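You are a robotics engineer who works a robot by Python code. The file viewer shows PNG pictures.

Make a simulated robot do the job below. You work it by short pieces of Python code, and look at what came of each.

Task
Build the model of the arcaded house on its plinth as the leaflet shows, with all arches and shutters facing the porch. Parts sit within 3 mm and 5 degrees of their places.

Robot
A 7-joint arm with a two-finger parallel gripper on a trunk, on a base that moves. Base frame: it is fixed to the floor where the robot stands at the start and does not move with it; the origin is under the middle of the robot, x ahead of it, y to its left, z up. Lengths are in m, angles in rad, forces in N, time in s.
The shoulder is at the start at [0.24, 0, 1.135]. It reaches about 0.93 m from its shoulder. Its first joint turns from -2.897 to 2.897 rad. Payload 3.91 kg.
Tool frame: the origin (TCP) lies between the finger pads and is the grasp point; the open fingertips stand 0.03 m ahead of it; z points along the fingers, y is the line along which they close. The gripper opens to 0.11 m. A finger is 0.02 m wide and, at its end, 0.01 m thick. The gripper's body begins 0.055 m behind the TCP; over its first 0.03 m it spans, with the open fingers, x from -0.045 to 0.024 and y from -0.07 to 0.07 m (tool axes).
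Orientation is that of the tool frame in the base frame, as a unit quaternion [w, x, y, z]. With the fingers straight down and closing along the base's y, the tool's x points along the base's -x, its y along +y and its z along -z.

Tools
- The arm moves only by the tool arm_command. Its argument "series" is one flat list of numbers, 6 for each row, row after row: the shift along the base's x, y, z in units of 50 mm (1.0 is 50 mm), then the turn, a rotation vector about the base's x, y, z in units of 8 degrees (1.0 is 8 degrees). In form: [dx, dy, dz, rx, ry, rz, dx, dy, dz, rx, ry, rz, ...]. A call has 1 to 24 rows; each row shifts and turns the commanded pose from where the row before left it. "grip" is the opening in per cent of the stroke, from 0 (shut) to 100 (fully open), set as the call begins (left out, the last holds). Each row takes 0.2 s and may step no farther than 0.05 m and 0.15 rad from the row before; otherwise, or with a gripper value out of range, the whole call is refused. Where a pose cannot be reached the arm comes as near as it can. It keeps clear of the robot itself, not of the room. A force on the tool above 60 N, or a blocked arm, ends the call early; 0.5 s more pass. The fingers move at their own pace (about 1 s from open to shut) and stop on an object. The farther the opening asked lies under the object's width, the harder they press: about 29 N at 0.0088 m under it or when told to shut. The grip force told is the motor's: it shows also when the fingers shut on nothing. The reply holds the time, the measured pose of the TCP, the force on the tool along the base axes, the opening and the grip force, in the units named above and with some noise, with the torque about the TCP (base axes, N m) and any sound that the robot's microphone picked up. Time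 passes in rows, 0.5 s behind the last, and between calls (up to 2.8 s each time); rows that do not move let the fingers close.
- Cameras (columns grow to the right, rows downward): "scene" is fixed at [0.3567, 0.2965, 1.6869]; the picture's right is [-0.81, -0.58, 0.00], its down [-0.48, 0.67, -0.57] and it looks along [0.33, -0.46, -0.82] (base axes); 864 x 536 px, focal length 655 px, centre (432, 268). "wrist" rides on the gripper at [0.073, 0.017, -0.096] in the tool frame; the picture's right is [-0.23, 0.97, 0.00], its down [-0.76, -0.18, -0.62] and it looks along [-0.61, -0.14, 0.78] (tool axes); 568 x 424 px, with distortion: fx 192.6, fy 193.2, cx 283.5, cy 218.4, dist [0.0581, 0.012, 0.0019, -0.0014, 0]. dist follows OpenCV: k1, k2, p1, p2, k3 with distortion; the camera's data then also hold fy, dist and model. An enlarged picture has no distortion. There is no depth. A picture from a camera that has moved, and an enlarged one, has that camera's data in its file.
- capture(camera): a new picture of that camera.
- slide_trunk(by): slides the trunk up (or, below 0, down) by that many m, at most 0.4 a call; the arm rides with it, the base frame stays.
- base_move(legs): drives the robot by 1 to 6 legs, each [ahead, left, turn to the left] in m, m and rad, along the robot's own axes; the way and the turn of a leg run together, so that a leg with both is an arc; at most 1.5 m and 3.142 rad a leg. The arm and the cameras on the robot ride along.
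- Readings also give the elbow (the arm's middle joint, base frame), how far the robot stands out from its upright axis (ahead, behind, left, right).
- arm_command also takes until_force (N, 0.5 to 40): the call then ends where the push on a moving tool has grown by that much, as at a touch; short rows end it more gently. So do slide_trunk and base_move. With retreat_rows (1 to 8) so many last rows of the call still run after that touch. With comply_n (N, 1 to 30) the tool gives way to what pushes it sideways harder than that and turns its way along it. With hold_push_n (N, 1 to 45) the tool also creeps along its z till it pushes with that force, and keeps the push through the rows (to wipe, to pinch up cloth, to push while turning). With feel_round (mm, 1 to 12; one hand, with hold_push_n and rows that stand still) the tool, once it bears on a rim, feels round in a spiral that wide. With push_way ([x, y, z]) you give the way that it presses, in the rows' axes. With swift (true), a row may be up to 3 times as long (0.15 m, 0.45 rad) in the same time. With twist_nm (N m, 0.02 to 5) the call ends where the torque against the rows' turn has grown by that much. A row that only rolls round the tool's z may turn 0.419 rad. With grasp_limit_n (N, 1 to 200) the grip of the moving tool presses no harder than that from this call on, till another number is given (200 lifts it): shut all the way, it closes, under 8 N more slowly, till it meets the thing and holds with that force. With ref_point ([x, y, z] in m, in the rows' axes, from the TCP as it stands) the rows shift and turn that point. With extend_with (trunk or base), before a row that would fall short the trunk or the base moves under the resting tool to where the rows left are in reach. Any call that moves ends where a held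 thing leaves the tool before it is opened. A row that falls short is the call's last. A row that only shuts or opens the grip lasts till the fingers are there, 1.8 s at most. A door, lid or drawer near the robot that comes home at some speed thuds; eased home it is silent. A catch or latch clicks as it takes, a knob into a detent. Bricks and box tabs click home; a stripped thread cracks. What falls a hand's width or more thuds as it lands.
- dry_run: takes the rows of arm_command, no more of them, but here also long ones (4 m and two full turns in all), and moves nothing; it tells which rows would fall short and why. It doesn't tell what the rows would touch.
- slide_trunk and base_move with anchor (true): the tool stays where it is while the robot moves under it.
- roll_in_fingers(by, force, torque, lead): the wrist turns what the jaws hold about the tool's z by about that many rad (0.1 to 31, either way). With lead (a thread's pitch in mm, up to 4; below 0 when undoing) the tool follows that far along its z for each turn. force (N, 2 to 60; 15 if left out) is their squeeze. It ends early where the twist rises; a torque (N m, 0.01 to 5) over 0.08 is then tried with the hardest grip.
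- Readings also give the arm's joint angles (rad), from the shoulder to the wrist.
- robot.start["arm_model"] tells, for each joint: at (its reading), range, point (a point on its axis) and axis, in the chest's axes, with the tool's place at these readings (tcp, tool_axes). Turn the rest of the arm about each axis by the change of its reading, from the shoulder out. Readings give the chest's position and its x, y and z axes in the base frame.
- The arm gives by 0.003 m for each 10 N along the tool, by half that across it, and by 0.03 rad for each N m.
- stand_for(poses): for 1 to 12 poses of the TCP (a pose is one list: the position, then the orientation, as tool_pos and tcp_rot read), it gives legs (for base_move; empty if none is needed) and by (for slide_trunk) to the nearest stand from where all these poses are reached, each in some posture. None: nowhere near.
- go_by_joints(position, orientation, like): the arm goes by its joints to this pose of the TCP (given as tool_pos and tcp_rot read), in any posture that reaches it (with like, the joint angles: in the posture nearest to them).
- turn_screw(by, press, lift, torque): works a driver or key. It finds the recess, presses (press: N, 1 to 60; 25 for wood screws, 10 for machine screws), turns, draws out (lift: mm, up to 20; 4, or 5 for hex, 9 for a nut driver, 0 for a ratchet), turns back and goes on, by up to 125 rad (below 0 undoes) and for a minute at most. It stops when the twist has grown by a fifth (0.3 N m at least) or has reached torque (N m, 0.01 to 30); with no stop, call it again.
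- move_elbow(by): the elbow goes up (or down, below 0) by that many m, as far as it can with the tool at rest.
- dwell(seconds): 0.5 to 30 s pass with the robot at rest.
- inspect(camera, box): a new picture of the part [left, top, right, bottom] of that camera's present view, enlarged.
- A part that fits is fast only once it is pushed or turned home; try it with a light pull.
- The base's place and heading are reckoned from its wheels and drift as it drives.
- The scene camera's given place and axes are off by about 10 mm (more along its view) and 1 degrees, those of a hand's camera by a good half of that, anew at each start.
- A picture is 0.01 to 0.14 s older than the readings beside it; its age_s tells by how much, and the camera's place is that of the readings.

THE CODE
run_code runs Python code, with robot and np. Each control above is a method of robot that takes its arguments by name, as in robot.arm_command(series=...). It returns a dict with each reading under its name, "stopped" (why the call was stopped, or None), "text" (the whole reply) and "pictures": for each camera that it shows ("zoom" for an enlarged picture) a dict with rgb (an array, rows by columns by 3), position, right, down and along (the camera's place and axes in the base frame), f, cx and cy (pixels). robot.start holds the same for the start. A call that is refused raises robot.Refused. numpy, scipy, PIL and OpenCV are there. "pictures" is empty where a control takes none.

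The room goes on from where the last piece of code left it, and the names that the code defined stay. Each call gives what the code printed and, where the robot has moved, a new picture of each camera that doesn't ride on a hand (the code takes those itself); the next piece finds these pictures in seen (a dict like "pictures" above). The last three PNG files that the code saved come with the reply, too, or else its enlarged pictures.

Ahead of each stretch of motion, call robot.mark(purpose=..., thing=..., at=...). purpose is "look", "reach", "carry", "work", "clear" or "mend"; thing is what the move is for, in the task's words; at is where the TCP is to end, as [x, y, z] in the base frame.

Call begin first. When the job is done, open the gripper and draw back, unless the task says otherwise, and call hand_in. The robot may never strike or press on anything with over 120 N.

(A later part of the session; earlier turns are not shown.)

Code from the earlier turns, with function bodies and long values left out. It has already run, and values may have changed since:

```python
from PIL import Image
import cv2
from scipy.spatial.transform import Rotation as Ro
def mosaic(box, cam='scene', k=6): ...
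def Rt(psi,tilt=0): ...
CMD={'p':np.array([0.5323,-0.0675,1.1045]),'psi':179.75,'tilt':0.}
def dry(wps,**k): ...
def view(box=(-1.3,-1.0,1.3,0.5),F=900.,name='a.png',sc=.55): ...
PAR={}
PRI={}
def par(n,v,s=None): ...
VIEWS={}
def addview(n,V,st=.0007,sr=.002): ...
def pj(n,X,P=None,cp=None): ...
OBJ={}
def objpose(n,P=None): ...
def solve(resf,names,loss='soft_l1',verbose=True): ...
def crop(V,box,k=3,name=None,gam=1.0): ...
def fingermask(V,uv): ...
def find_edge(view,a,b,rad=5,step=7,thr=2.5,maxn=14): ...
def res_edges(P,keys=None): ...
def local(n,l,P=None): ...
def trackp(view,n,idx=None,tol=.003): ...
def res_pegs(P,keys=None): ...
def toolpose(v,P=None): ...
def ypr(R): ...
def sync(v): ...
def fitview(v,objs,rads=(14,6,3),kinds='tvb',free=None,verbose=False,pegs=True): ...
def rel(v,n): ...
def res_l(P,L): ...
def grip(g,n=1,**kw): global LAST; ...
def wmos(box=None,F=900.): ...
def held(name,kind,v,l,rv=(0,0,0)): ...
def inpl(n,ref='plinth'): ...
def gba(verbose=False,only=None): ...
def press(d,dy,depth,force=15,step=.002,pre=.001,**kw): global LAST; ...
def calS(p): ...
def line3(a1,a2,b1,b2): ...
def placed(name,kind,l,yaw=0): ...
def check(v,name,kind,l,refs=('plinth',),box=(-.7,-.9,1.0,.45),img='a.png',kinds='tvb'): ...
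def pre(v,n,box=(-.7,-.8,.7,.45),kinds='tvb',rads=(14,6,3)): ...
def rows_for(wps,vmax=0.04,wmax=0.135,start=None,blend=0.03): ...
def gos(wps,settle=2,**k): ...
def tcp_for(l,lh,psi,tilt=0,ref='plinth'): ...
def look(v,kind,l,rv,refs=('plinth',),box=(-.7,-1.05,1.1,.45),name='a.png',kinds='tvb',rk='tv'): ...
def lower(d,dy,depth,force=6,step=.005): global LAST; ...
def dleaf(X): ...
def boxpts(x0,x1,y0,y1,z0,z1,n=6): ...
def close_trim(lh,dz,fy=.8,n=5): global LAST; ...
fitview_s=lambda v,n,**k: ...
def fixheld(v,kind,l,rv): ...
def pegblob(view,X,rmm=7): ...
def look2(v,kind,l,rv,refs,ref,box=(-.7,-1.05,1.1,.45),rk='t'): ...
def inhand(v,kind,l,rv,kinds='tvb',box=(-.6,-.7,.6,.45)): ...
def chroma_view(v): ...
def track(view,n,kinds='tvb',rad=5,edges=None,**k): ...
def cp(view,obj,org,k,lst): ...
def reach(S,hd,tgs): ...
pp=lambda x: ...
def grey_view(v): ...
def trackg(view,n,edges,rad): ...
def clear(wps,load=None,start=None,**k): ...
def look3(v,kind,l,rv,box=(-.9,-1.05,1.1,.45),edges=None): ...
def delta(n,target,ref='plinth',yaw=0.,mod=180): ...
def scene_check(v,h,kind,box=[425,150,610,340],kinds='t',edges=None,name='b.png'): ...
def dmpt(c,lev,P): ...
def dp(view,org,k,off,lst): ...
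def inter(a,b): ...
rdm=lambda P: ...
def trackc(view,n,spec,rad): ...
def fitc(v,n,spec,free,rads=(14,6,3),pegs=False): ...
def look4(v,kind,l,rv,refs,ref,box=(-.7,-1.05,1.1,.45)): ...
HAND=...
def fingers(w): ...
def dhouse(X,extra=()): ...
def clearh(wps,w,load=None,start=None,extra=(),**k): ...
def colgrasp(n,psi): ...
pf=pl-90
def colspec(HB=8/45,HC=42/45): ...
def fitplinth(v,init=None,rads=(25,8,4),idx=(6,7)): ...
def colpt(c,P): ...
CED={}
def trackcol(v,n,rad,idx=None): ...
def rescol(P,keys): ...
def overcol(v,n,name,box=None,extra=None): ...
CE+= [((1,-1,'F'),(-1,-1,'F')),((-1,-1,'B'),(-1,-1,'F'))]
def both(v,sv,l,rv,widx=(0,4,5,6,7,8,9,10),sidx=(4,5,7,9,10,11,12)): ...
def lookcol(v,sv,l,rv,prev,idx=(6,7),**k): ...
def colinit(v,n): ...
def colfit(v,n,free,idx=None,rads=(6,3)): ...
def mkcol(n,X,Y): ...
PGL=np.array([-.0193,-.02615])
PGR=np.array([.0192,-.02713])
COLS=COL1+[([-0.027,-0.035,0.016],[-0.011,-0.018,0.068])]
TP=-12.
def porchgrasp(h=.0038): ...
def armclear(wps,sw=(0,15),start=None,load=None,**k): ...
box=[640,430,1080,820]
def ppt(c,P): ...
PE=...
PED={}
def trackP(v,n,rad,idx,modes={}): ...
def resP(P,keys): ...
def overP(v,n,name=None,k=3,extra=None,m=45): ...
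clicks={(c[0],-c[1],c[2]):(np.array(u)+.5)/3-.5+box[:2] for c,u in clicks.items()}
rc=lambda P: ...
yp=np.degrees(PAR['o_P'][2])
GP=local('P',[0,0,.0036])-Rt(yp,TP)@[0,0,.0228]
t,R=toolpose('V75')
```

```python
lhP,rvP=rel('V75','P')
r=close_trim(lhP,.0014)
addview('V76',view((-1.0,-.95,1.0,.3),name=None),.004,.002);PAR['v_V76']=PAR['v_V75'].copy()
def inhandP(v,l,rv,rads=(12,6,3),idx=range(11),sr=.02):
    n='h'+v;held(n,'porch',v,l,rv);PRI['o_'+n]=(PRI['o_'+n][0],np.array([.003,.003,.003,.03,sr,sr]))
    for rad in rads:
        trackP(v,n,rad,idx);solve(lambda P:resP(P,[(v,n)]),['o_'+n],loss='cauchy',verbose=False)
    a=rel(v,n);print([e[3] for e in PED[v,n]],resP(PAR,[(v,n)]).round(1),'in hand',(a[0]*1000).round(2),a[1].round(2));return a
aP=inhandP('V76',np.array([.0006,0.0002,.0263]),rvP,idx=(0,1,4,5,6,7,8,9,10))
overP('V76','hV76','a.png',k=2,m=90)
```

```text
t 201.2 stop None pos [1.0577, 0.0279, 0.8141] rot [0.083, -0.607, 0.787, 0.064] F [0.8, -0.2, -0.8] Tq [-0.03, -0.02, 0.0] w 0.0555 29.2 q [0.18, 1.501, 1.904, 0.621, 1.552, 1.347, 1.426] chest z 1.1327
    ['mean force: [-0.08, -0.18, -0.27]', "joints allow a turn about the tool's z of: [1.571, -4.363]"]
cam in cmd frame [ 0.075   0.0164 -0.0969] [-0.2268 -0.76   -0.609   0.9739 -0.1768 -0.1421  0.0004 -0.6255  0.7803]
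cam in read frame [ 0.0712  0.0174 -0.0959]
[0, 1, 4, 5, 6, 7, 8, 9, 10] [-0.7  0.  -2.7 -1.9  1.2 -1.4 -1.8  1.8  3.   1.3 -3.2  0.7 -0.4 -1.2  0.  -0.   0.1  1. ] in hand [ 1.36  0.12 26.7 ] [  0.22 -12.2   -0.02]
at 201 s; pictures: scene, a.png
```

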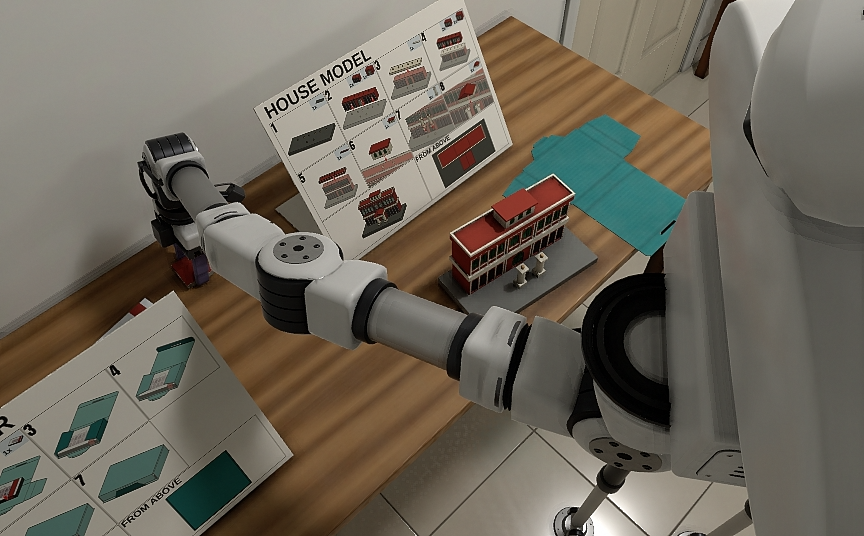

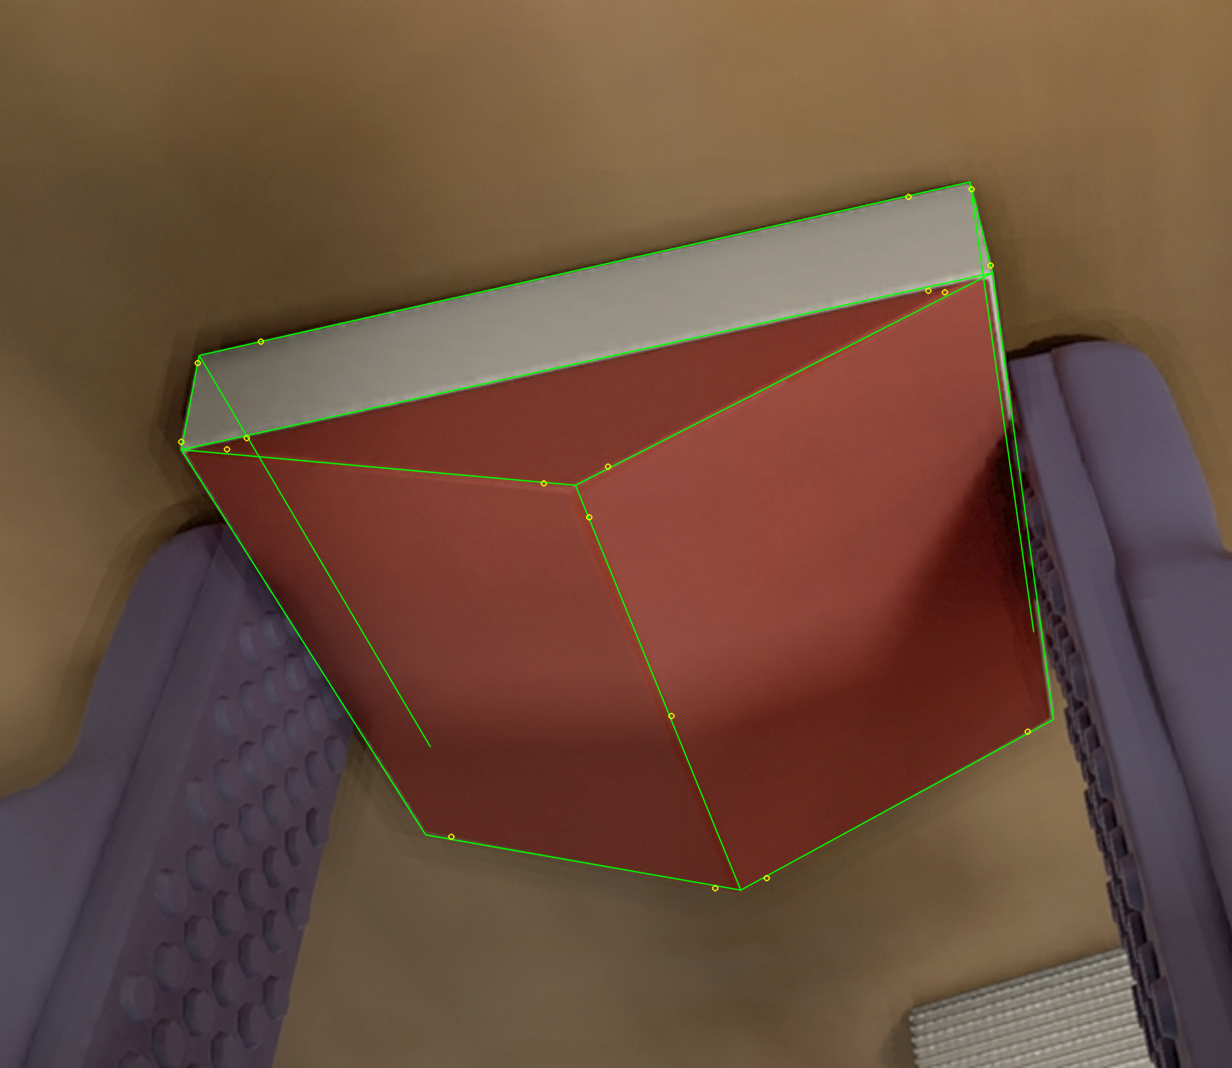

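```python
lhP,rvP=aP
Rh=np.diag([1,-1,-1.])@Ro.from_rotvec(np.radians(rvP)).as_matrix()
pload=np.array([lhP+Rh@np.array([i*.024,j*.028,k]) for i in(-1,0,1) for j in(-1,-.5,0,.5,1) for k in(0,.01,.02)])
PM=(PGL+PGR)/2;pyaw=np.degrees(np.arctan2(*(PGR-PGL)[::-1]));print(PM,pyaw)
pP=pf+pyaw*.7
XP=tcp_for([PM[0],PM[1],.061],lhP,pP,TP)
Hv=tcp_for([PM[0]-.002,PM[1]-.011,.090],lhP,pP,TP)
g0=CMD['p'].copy()
WC=[(g0+[-.002,0,.045],yp,TP),([1.03,.02,.905],238,TP),([.90,0.003,.935],212,-9),([.74,-.01,.935],198,-6),([.632,-.06,.92],183,-3),([.588,-.17,.915],165,-5),(Hv+[.002,.02,.012],pP,TP+2),(Hv,pP,TP)]
print(XP,Hv)
armclear(WC,vmax=.036);clearh(WC,.056,load=pload,extra=COLS,vmax=.036);dry(WC+[(XP,pP,TP)],vmax=.036)
R=Rt(pP,TP);print('final hand clear',dhouse(XP+HAND@R.T),dhouse(XP+fingers(.07)@R.T,COLS),dhouse(XP+pload@R.T))
```

```text
[-0.0001 -0.0266] -1.4581231558972327
[ 0.5741 -0.2573  0.8747] [ 0.5645 -0.2517  0.9037]
[[ 45  41  35  34  38  48  61  73  88 103 121 141 163 183 199 202 194 177 153 127 114 114 116]
 [ 76  79  81  78  77  79  82  93 107 109 117 130 149 174 201 229 262 275 281 287 295 297 295]
 [ 67  61  49  41  43  60  69  70  88  96 101 113 131 155 181 208 240 261 268 274 281 283 280]
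 [706 702 690 671 646 611 575 540 506 472 438 404 371 342 315 291 278 277 280 286 293 302 307]]
rows 22
[[308 311 304 288 268 242 221 199 181 167 159 152 141 120  99  86  70  64  54  53  53  50  44]
 [369 371 371 367 354 333 312 285 252 220 191 165 142 118  92  71  44  23  28  32  33  30  26]
 [378 377 373 365 351 327 304 279 246 216 189 167 148 125 102  87  60  25  17  19  20  17  14]
 [ 67  61  49  41  43  60  69  70  88  96 101 113 131 155 181 208 240 261 268 274 281 283 280]
 [706 702 690 671 646 611 575 540 506 472 438 404 371 342 315 291 278 277 280 286 293 302 307]]
every row is in reach
final hand clear 0.01351018945676618 0.00785141712151564 0.0030573453230574705
at 201 s; pictures: scene
```

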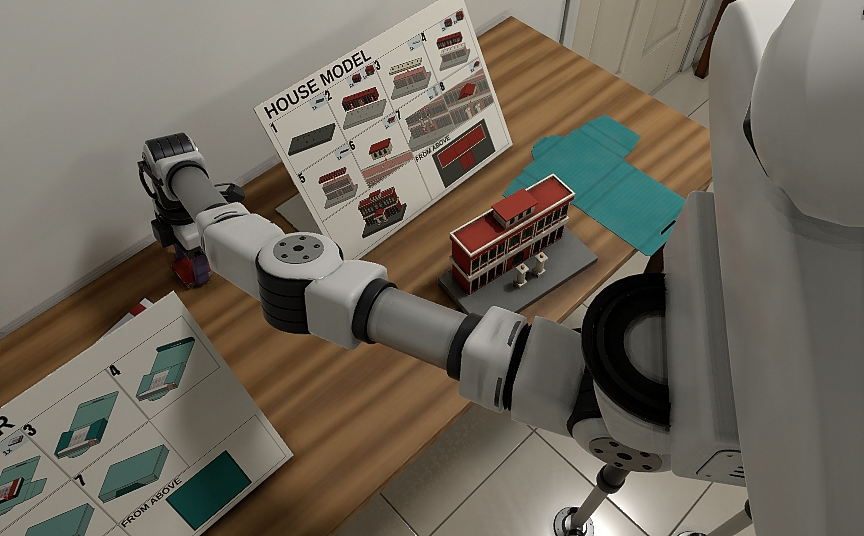

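```python
robot.mark(purpose='carry',thing='porch roof',at=[float(x) for x in XP])
r=gos(WC,vmax=.036)
addview('V77',view((-1.0,-.95,1.0,.3),name='b.png'),.003,.002)
fitplinth('V77',init=PAR['v_V73'],rads=(25,12,6,4),idx=())
addview('S20',mosaic([490,215,590,310]));Image.fromarray(VIEWS['S20']['rgb']).resize((1200,1140),Image.LANCZOS).save('c.png')
aP=inhandP('V77',lhP,rvP,idx=(0,1,4,5,6,7,8,9,10))
print(inpl('hV77'))
overP('V77','hV77','a.png',k=2,m=120,extra=np.r_[local('cL',[[0,0,.048]]),local('cR',[[0,0,.048]])])
```

```text
t 206.0 stop None pos [0.567, -0.2532, 0.9049] rot [0.1, 0.178, 0.979, -0.017] F [-0.3, -0.3, 0.2] Tq [-0.02, 0.0, -0.04] w 0.0555 28.8 q [0.211, 1.806, 1.756, 2.447, 1.759, 1.33, 1.25] chest z 1.1336
    ['mean force: [-0.06, -0.2, -0.34]', "joints allow a turn about the tool's z of: [1.745, -4.363]"]
   cmd [ 0.5645 -0.2517  0.9037] 159.19 -12.0
cam in cmd frame [ 0.0688  0.0154 -0.0977] [-0.2261 -0.767  -0.6005  0.9741 -0.1764 -0.1413  0.0025 -0.6169  0.787 ]
cam in read frame [ 0.0725  0.0164 -0.0967]
V77 [-0.6  0.7 -1.1  1.5 -0.2  0.2] [] [-0.0348  0.5892  0.6955 -0.4269 -0.1238  1.7391]
[0, 1, 4, 5, 6, 7, 8, 9, 10] [ 0.9 -0.6 -0.5 -1.8 -0.3  0.5 -1.2  4.1  1.8 -0.7 -0.6 -0.4  0.1  2.  -1.   0.1 -0.1 -0. ] in hand [ 1.7   0.38 26.05] [ -0.66 -12.41   0.31]
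(array([ -0.9639, -34.9529,  92.8531]), array([ -1.0677,  -0.1871, -90.4932]))
at 206 s; pictures: scene, b.png, c.png, a.png
```

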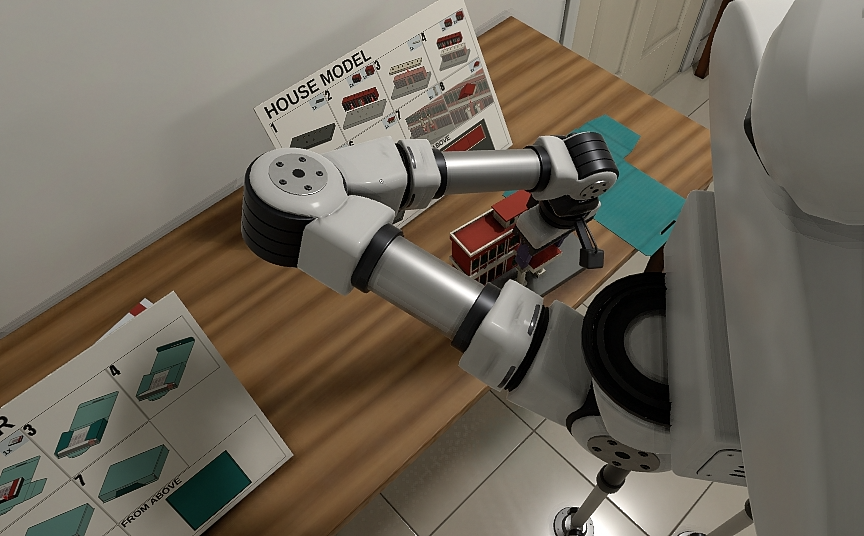

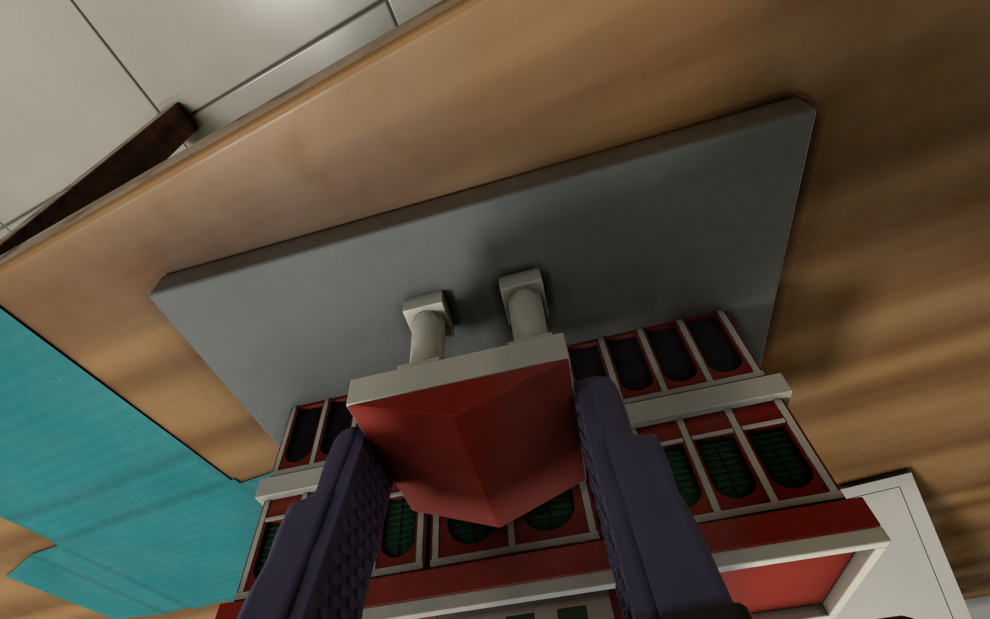

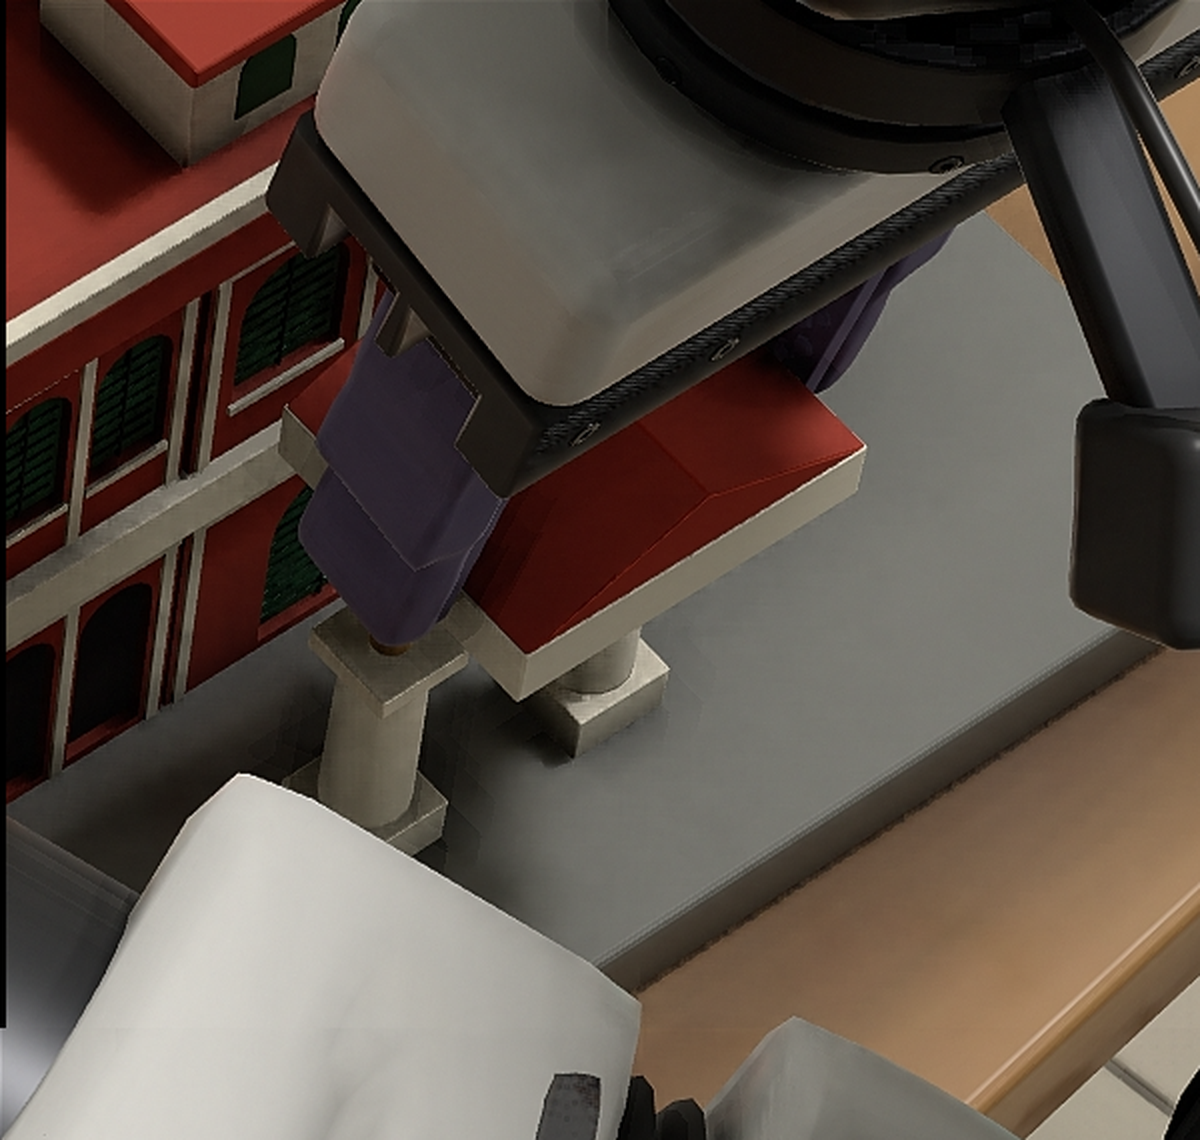

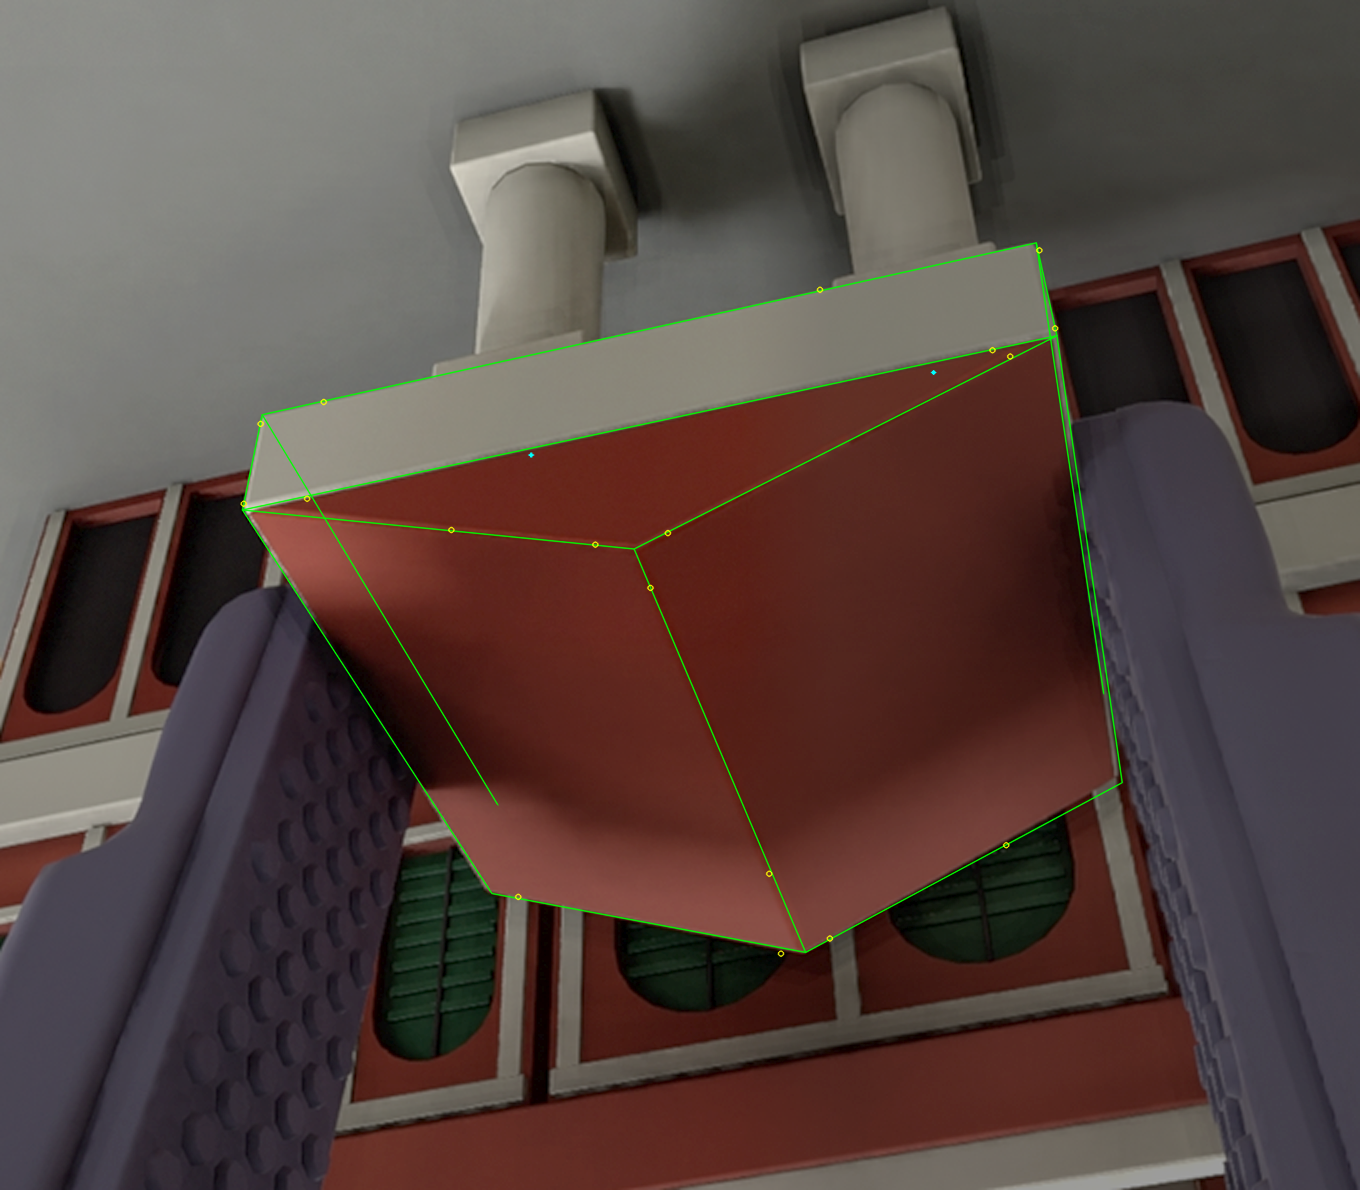

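```python
def regcols(v):
    keys=[(v,'plinth')];ck=[(v,'cL'),(v,'cR')]
    for rad in(4,3):
        for n in('cL','cR'): trackcol(v,n,rad,idx=(4,5,6,7,8,9,10))
        solve(lambda P:np.r_[res_edges(P,keys)*.6,rescol(P,ck)*.5],['v_'+v],loss='cauchy',verbose=False)
    print(v,res_edges(PAR,keys).round(1),rescol(PAR,ck).round(1),PAR['v_'+v]*1000)
def bothP(v,sv,l,rv,widx=(0,1,4,5,6,7,8,9,10),sidx=(0,1,2,3,9,10,11,12,8,6,7)):
    n='h'+v;held(n,'porch',v,l,rv);print('prior only',inpl(n));PRI['o_'+n]=(PRI['o_'+n][0],np.array([.0007,.0005,.0007,.006,.004,.004]));keys=[(v,n),(sv,n)]
    for rad in(6,4,3):
        trackP(v,n,rad,widx);trackP(sv,n,rad,sidx,modes={0:'n',9:'n',10:'n',11:'n',12:'n'});solve(lambda P:np.r_[resP(P,keys[:1])*.6,resP(P,keys[1:])],['o_'+n],loss='cauchy',verbose=False)
    a=rel(v,n);b=inpl(n);print(resP(PAR,keys[:1]).round(1),[e[3] for e in PED[sv,n]],resP(PAR,keys[1:]).round(1));print('in hand',(a[0]*1000).round(2),a[1].round(2),'in plinth',b[0].round(2),b[1].round(2))
    ex=np.r_[local('cL',[[0,0,.048]]),local('cR',[[0,0,.048]])]
    overP(v,n,'a.png',k=2,m=120,extra=ex);overP(sv,n,'b.png',k=3,m=40,extra=ex);return a
print(CE)
regcols('V77')
aP=bothP('V77','S20',lhP,rvP,sidx=(0,1,9,10,12,2,6,7))
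```

```text
[((1, 1, 'T'), (1, -1, 'T')), ((-1, 1, 'T'), (-1, -1, 'T')), ((1, 1, 'T'), (-1, 1, 'T')), ((1, -1, 'C'), (-1, -1, 'C')), ((1, 1, 'B'), (1, -1, 'B')), ((1, 1, 'F'), (1, -1, 'F')), ((1, 1, 'F'), (-0.2, 1, 'F')), ((1, -1, 'B'), (-1, -1, 'B')), ((1, 1, 'C'), (1, -1, 'C')), ((1, 1, 'B'), (1, 1, 'F')), ((1, -1, 'B'), (1, -1, 'F')), ((1, -1, 'F'), (-1, -1, 'F')), ((-1, -1, 'B'), (-1, -1, 'F'))]
V77 [-0.7  0.5 -0.1  2.1  0.   0.3] [-1.4 -1.1  2.5  2.7  0.4  0.9 -1.5 -3.5  0.1  0.2 -0.1  0.4  0.1 -1.3 -0.3  0.4 -1.3 -1.  -0.   0.5 -0.1  0.3 -0.3  0.6  0.3 -0.1  0.7 -0.4] [-0.1314  0.3408  0.6546  0.0885 -0.5074  2.041 ]
prior only (array([ -0.5244, -34.4802,  92.2467]), array([ -0.268 ,  -0.6594, -90.8966]))
[ 1.7  1.  -0.9 -0.9  0.2 -4.2 -1.3  3.9  1.5 -0.1 -3.7  2.6  3.9  3.5 -2.   0.2  3.3  3.2] [0, 1, 9, 10, 12, 2, 6, 7] [ 0.5 -0.  -0.8 -1.3 -0.1  0.3 -0.7 -0.4 -2.2 -2.5 -0.6 -0.4  0.4 -0.6 -3.1  1. ]
in hand [ 1.12  0.18 27.02] [  0.09 -12.29  -0.02] in plinth [ -0.58 -34.17  91.98] [ -0.44  -0.63 -90.88]
at 206 s; pictures: a.png, b.png
```

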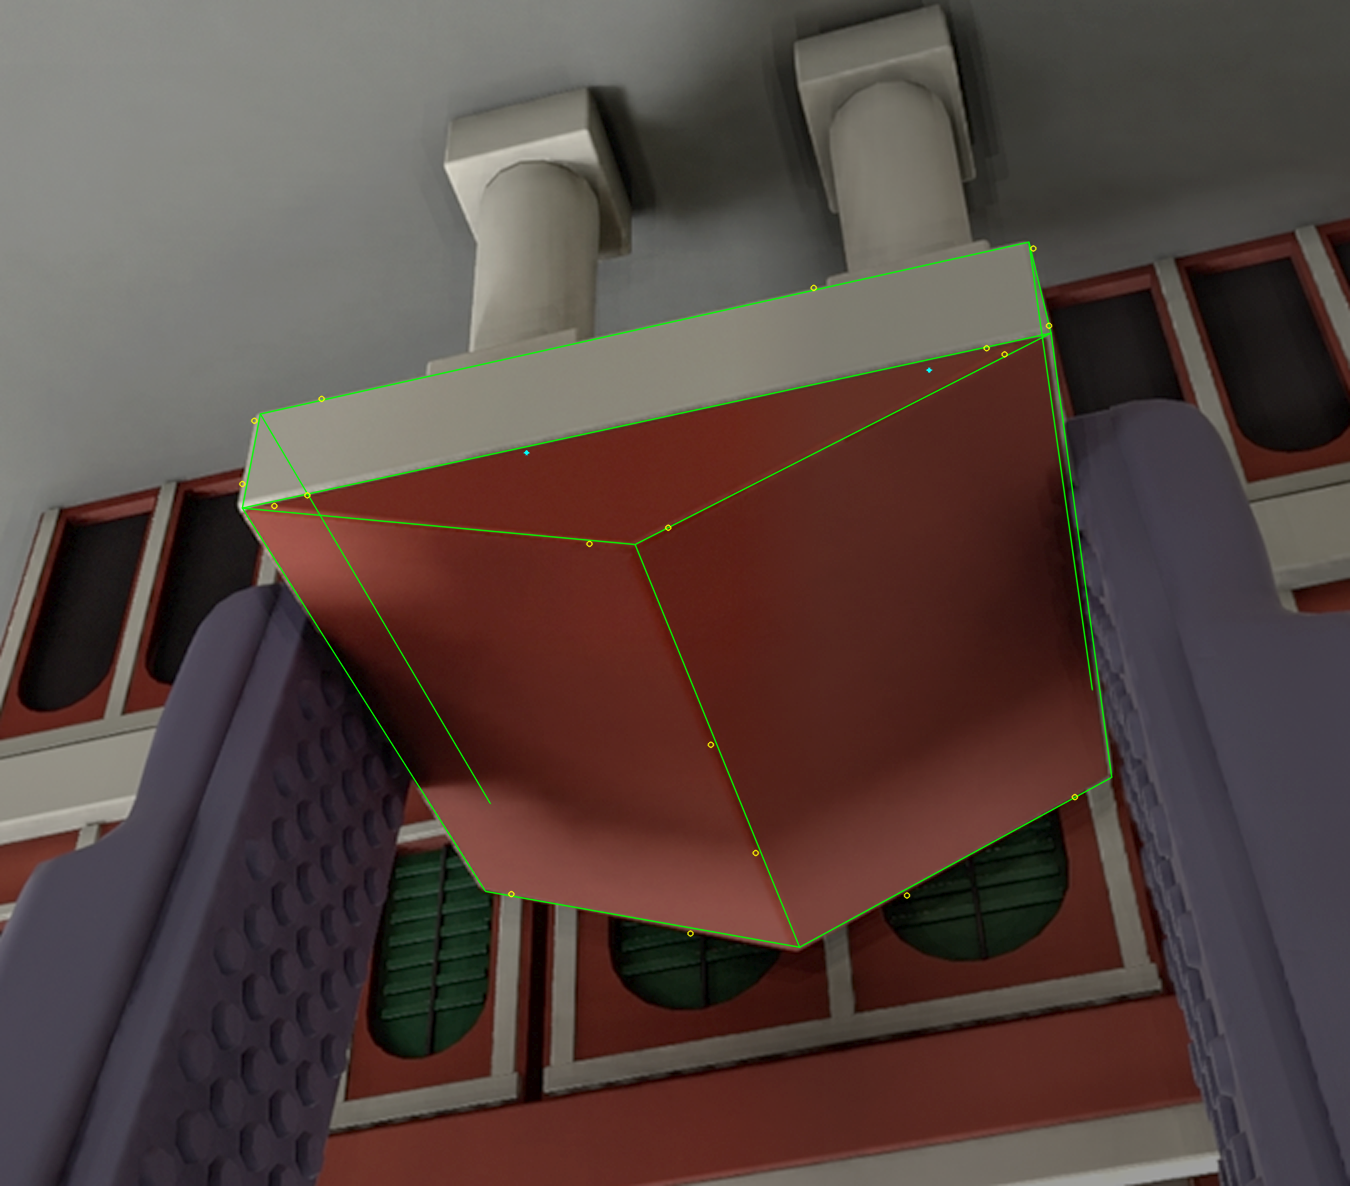

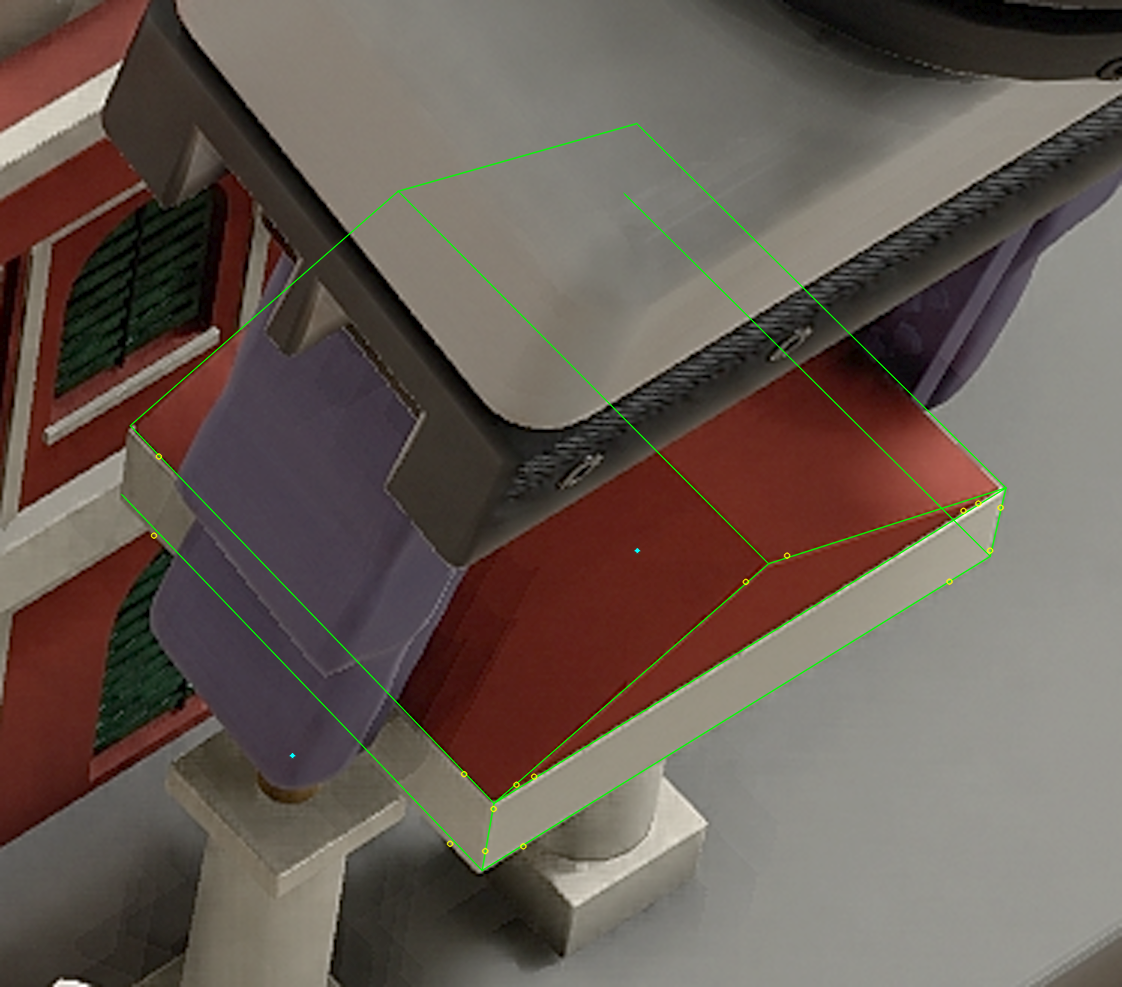

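```python
lhP2=(lhP+aP[0])/2;rvP2=(rvP+aP[1])/2
d,dy=delta('hV77',[PM[0],PM[1]-.0005,.072],yaw=-90-1.2,mod=180);print(d*1000,dy)
r=gos([(CMD['p']+d,CMD['psi']+dy,TP)],vmax=.008)
def lookP(v,sv,prev,sidx=(0,1,9,10,12,2,6,7)):
    addview(v,view((-1.0,-.95,1.0,.3),name=None),.003,.002);fitplinth(v,init=PAR['v_'+prev],rads=(12,6,4),idx=());regcols(v)
    addview(sv,mosaic([490,215,590,310]));return bothP(v,sv,lhP2,rvP2,sidx=sidx)
aP=lookP('V78','S21','V77')
d,dy=delta('hV78',[PM[0],PM[1],.061],yaw=-90-1.3,mod=180);print(d*1000,dy)
```

```text
[  6.4402  -2.8786 -19.9828] -0.31516877107770824
t 207.5 stop None pos [0.5708, -0.2572, 0.8843] rot [0.1, 0.178, 0.979, -0.017] F [0.2, 0.2, -0.4] Tq [0.03, -0.05, 0.01] w 0.0555 29.0 q [0.23, 1.777, 1.819, 2.419, 1.82, 1.311, 1.25] chest z 1.1336
    ['mean force: [-0.01, -0.5, -0.14]', "joints allow a turn about the tool's z of: [1.745, -4.538]"]
   cmd [ 0.5709 -0.2546  0.8837] 158.87 -12.0
cam in cmd frame [ 0.069   0.0125 -0.095 ] [-0.2189 -0.7681 -0.6015  0.9758 -0.1722 -0.1352  0.0002 -0.6166  0.7873]
cam in read frame [ 0.0704  0.0159 -0.0941]
V78 [-0.7  0.8 -0.6  0.9  0.2 -0.3] [] [-0.0671  1.4636  1.9049 -0.6776 -0.1836  2.0521]
V78 [ 2.1  6.8 -0.   2.1 -0.5 -0.4] [-0.3  0.1  3.7  3.8  0.6  1.2 -2.2 -4.8 -0.6  0.6  0.4 -1.5  0.7  1.1 -0.3 -0.2  0.5  0.9 -0.2  0.3 -0.2 -0.1  0.5  0.4] [-0.4625  1.5187  1.8383  0.2943 -0.1574  0.0526]
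prior only (array([  1.3188, -27.6237,  70.5591]), array([ -0.3993,  -0.6239, -90.8826]))
[ 3.5  0.6 -1.6 -1.   0.7 -0.6  0.1  2.6  1.4  0.3 -3.5  2.9 -1.  -0.3  2.6  3.5] [0, 1, 9, 10, 12, 2, 6, 7] [ 0.3  0.  -1.  -1.2  0.6 -0.1 -0.2 -0.2 -1.8 -1.7 -0.1  0.  -0.3 -0.2 -3.   1. ]
in hand [ 1.3   0.37 26.81] [  0.19 -12.37  -0.01] in plinth [  1.1  -27.69  70.6 ] [ -0.47  -0.75 -90.87]
[ 1.3749  0.7285 -9.5968] -0.426097633041266
at 208 s; pictures: scene, a.png, b.png
```

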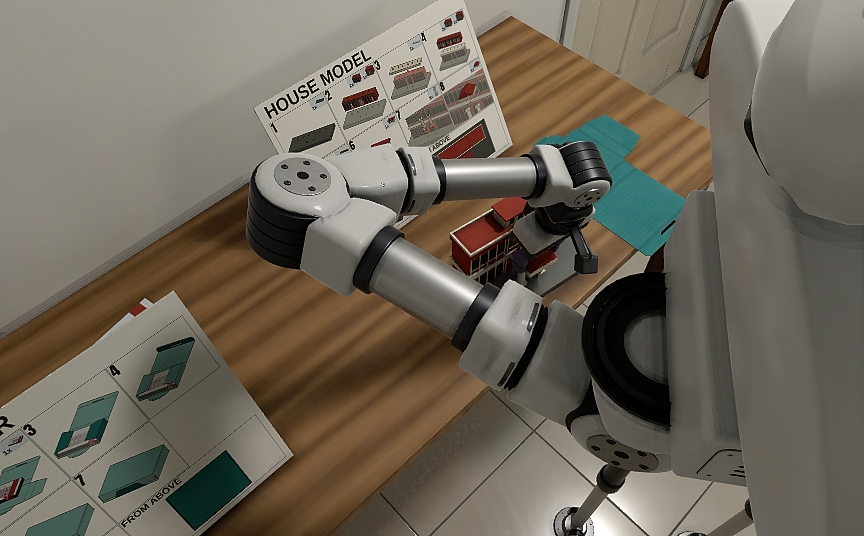

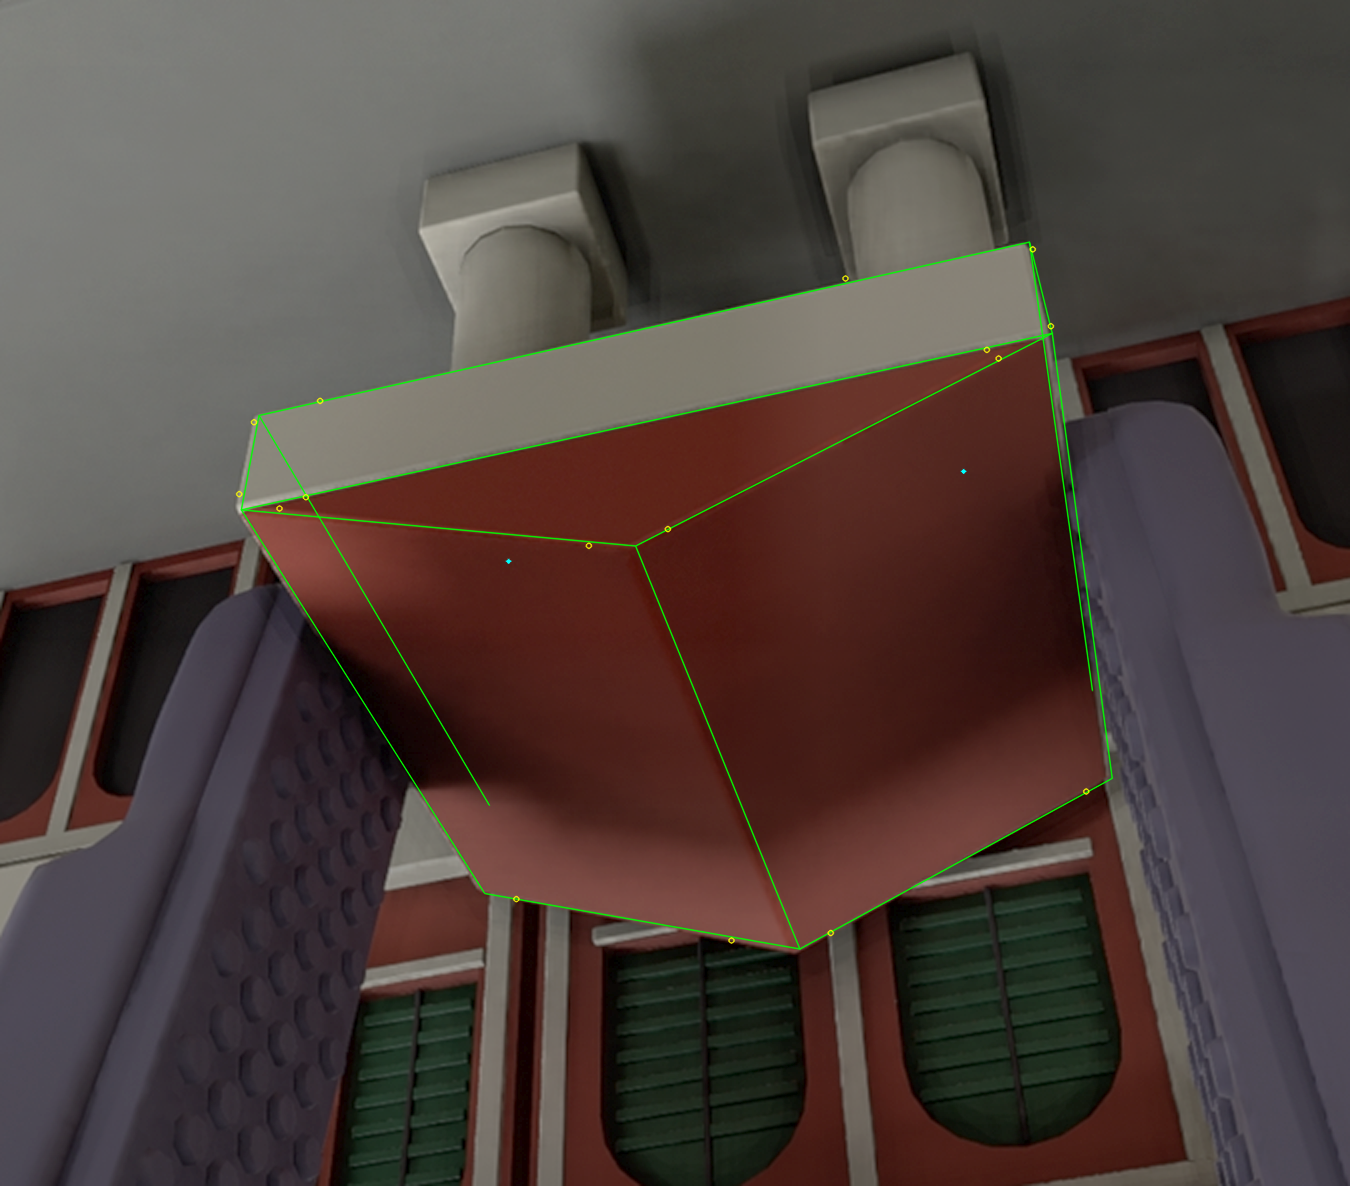

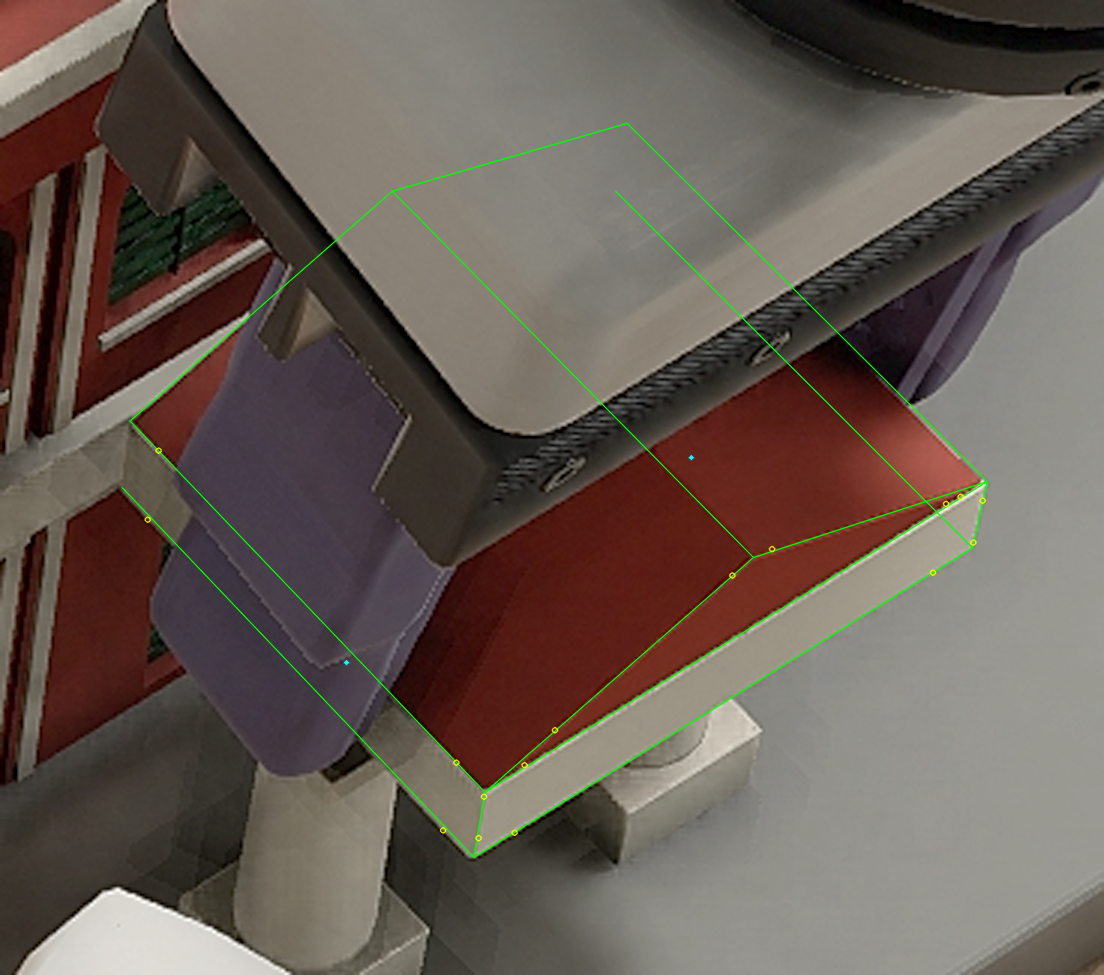

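```python
R0=objpose('plinth')[1]
r=gos([(CMD['p']+R0@[-.00115,.0007,-.001],CMD['psi']-.3,TP)],vmax=.008,settle=1)
addview('V79',view((-1.0,-.95,1.0,.3),name=None),.003,.002);fitplinth('V79',init=PAR['v_V78'],rads=(12,6,4),idx=())
addview('S22',mosaic([490,215,590,310]));aP=bothP('V79','S22',lhP2,rvP2,sidx=(0,1,9,10,12,2,6,7))
for n in('cL','cR'):
    trackcol('V79',n,4,idx=(4,5,6,7,9,10));print(n,[e[3] for e in CED['V79',n]],rescol(PAR,[('V79',n)]).round(1))
ims=[overcol('V79',n,None) for n in('cR','cL')];Hm=max(i.shape[0] for i in ims)
Image.fromarray(np.hstack([np.pad(i,((0,Hm-i.shape[0]),(0,0),(0,0))) for i in ims])).save('c.png')
d,dy=delta('hV79',[PM[0],PM[1],.061],yaw=-90-1.3,mod=180);print(d*1000,dy)
```

```text
t 208.2 stop None pos [0.5746, -0.2567, 0.8835] rot [0.103, 0.184, 0.977, -0.016] F [-0.1, 0.8, -0.6] Tq [-0.01, 0.01, 0.0] w 0.0555 28.3 q [0.234, 1.78, 1.822, 2.419, 1.822, 1.312, 1.257] chest z 1.1336
    ["joints allow a turn about the tool's z of: [1.745, -4.538]"]
   cmd [ 0.572  -0.2537  0.8827] 158.57 -12.0
cam in cmd frame [ 0.0693  0.013  -0.0956] [-0.2254 -0.7635 -0.6053  0.9743 -0.1795 -0.1361 -0.0048 -0.6204  0.7842]
cam in read frame [ 0.073   0.0155 -0.0954]
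V79 [-0.3  0.4 -0.9  1.4 -0.3  0.3] [] [-0.3922  1.0659  1.8716 -0.3514 -0.1401  1.6318]
prior only (array([ -0.0158, -26.5287,  70.6031]), array([ -0.3224,  -0.1453, -91.413 ]))
[ 2.4  1.8  0.3 -0.4 -0.5 -2.5 -0.2 -0.6  1.3 -0.7 -2.5  0.3  0.6  0.2 -0.1  0.4] [0, 1, 9, 10, 12, 2, 6, 7] [ 0.1 -0.4 -1.4 -1.8  0.7  0.3  0.2  0.2 -1.2 -1.1  0.5  0.9 -0.8 -0.7 -1.8  1.8]
in hand [ 0.96 -0.19 27.21] [ -0.06 -12.33  -0.02] in plinth [  0.33 -26.19  70.32] [ -0.56  -0.04 -91.39]
cL [4, 5, 6, 7, 9, 10] [-1.3 -1.2  2.6  3.2 -1.9 -1.5 -4.6 -6.4 -2.5 -2.  -2.  -4.5]
cR [4, 5, 6, 7, 9, 10] [ 0.1  0.6 -0.9 -0.7 -1.7 -1.  -2.2 -1.7 -1.5 -2.1 -1.  -2. ]
[-0.296   0.5134 -9.316 ] 0.08900146377320084
at 208 s; pictures: scene, a.png, b.png, c.png
```

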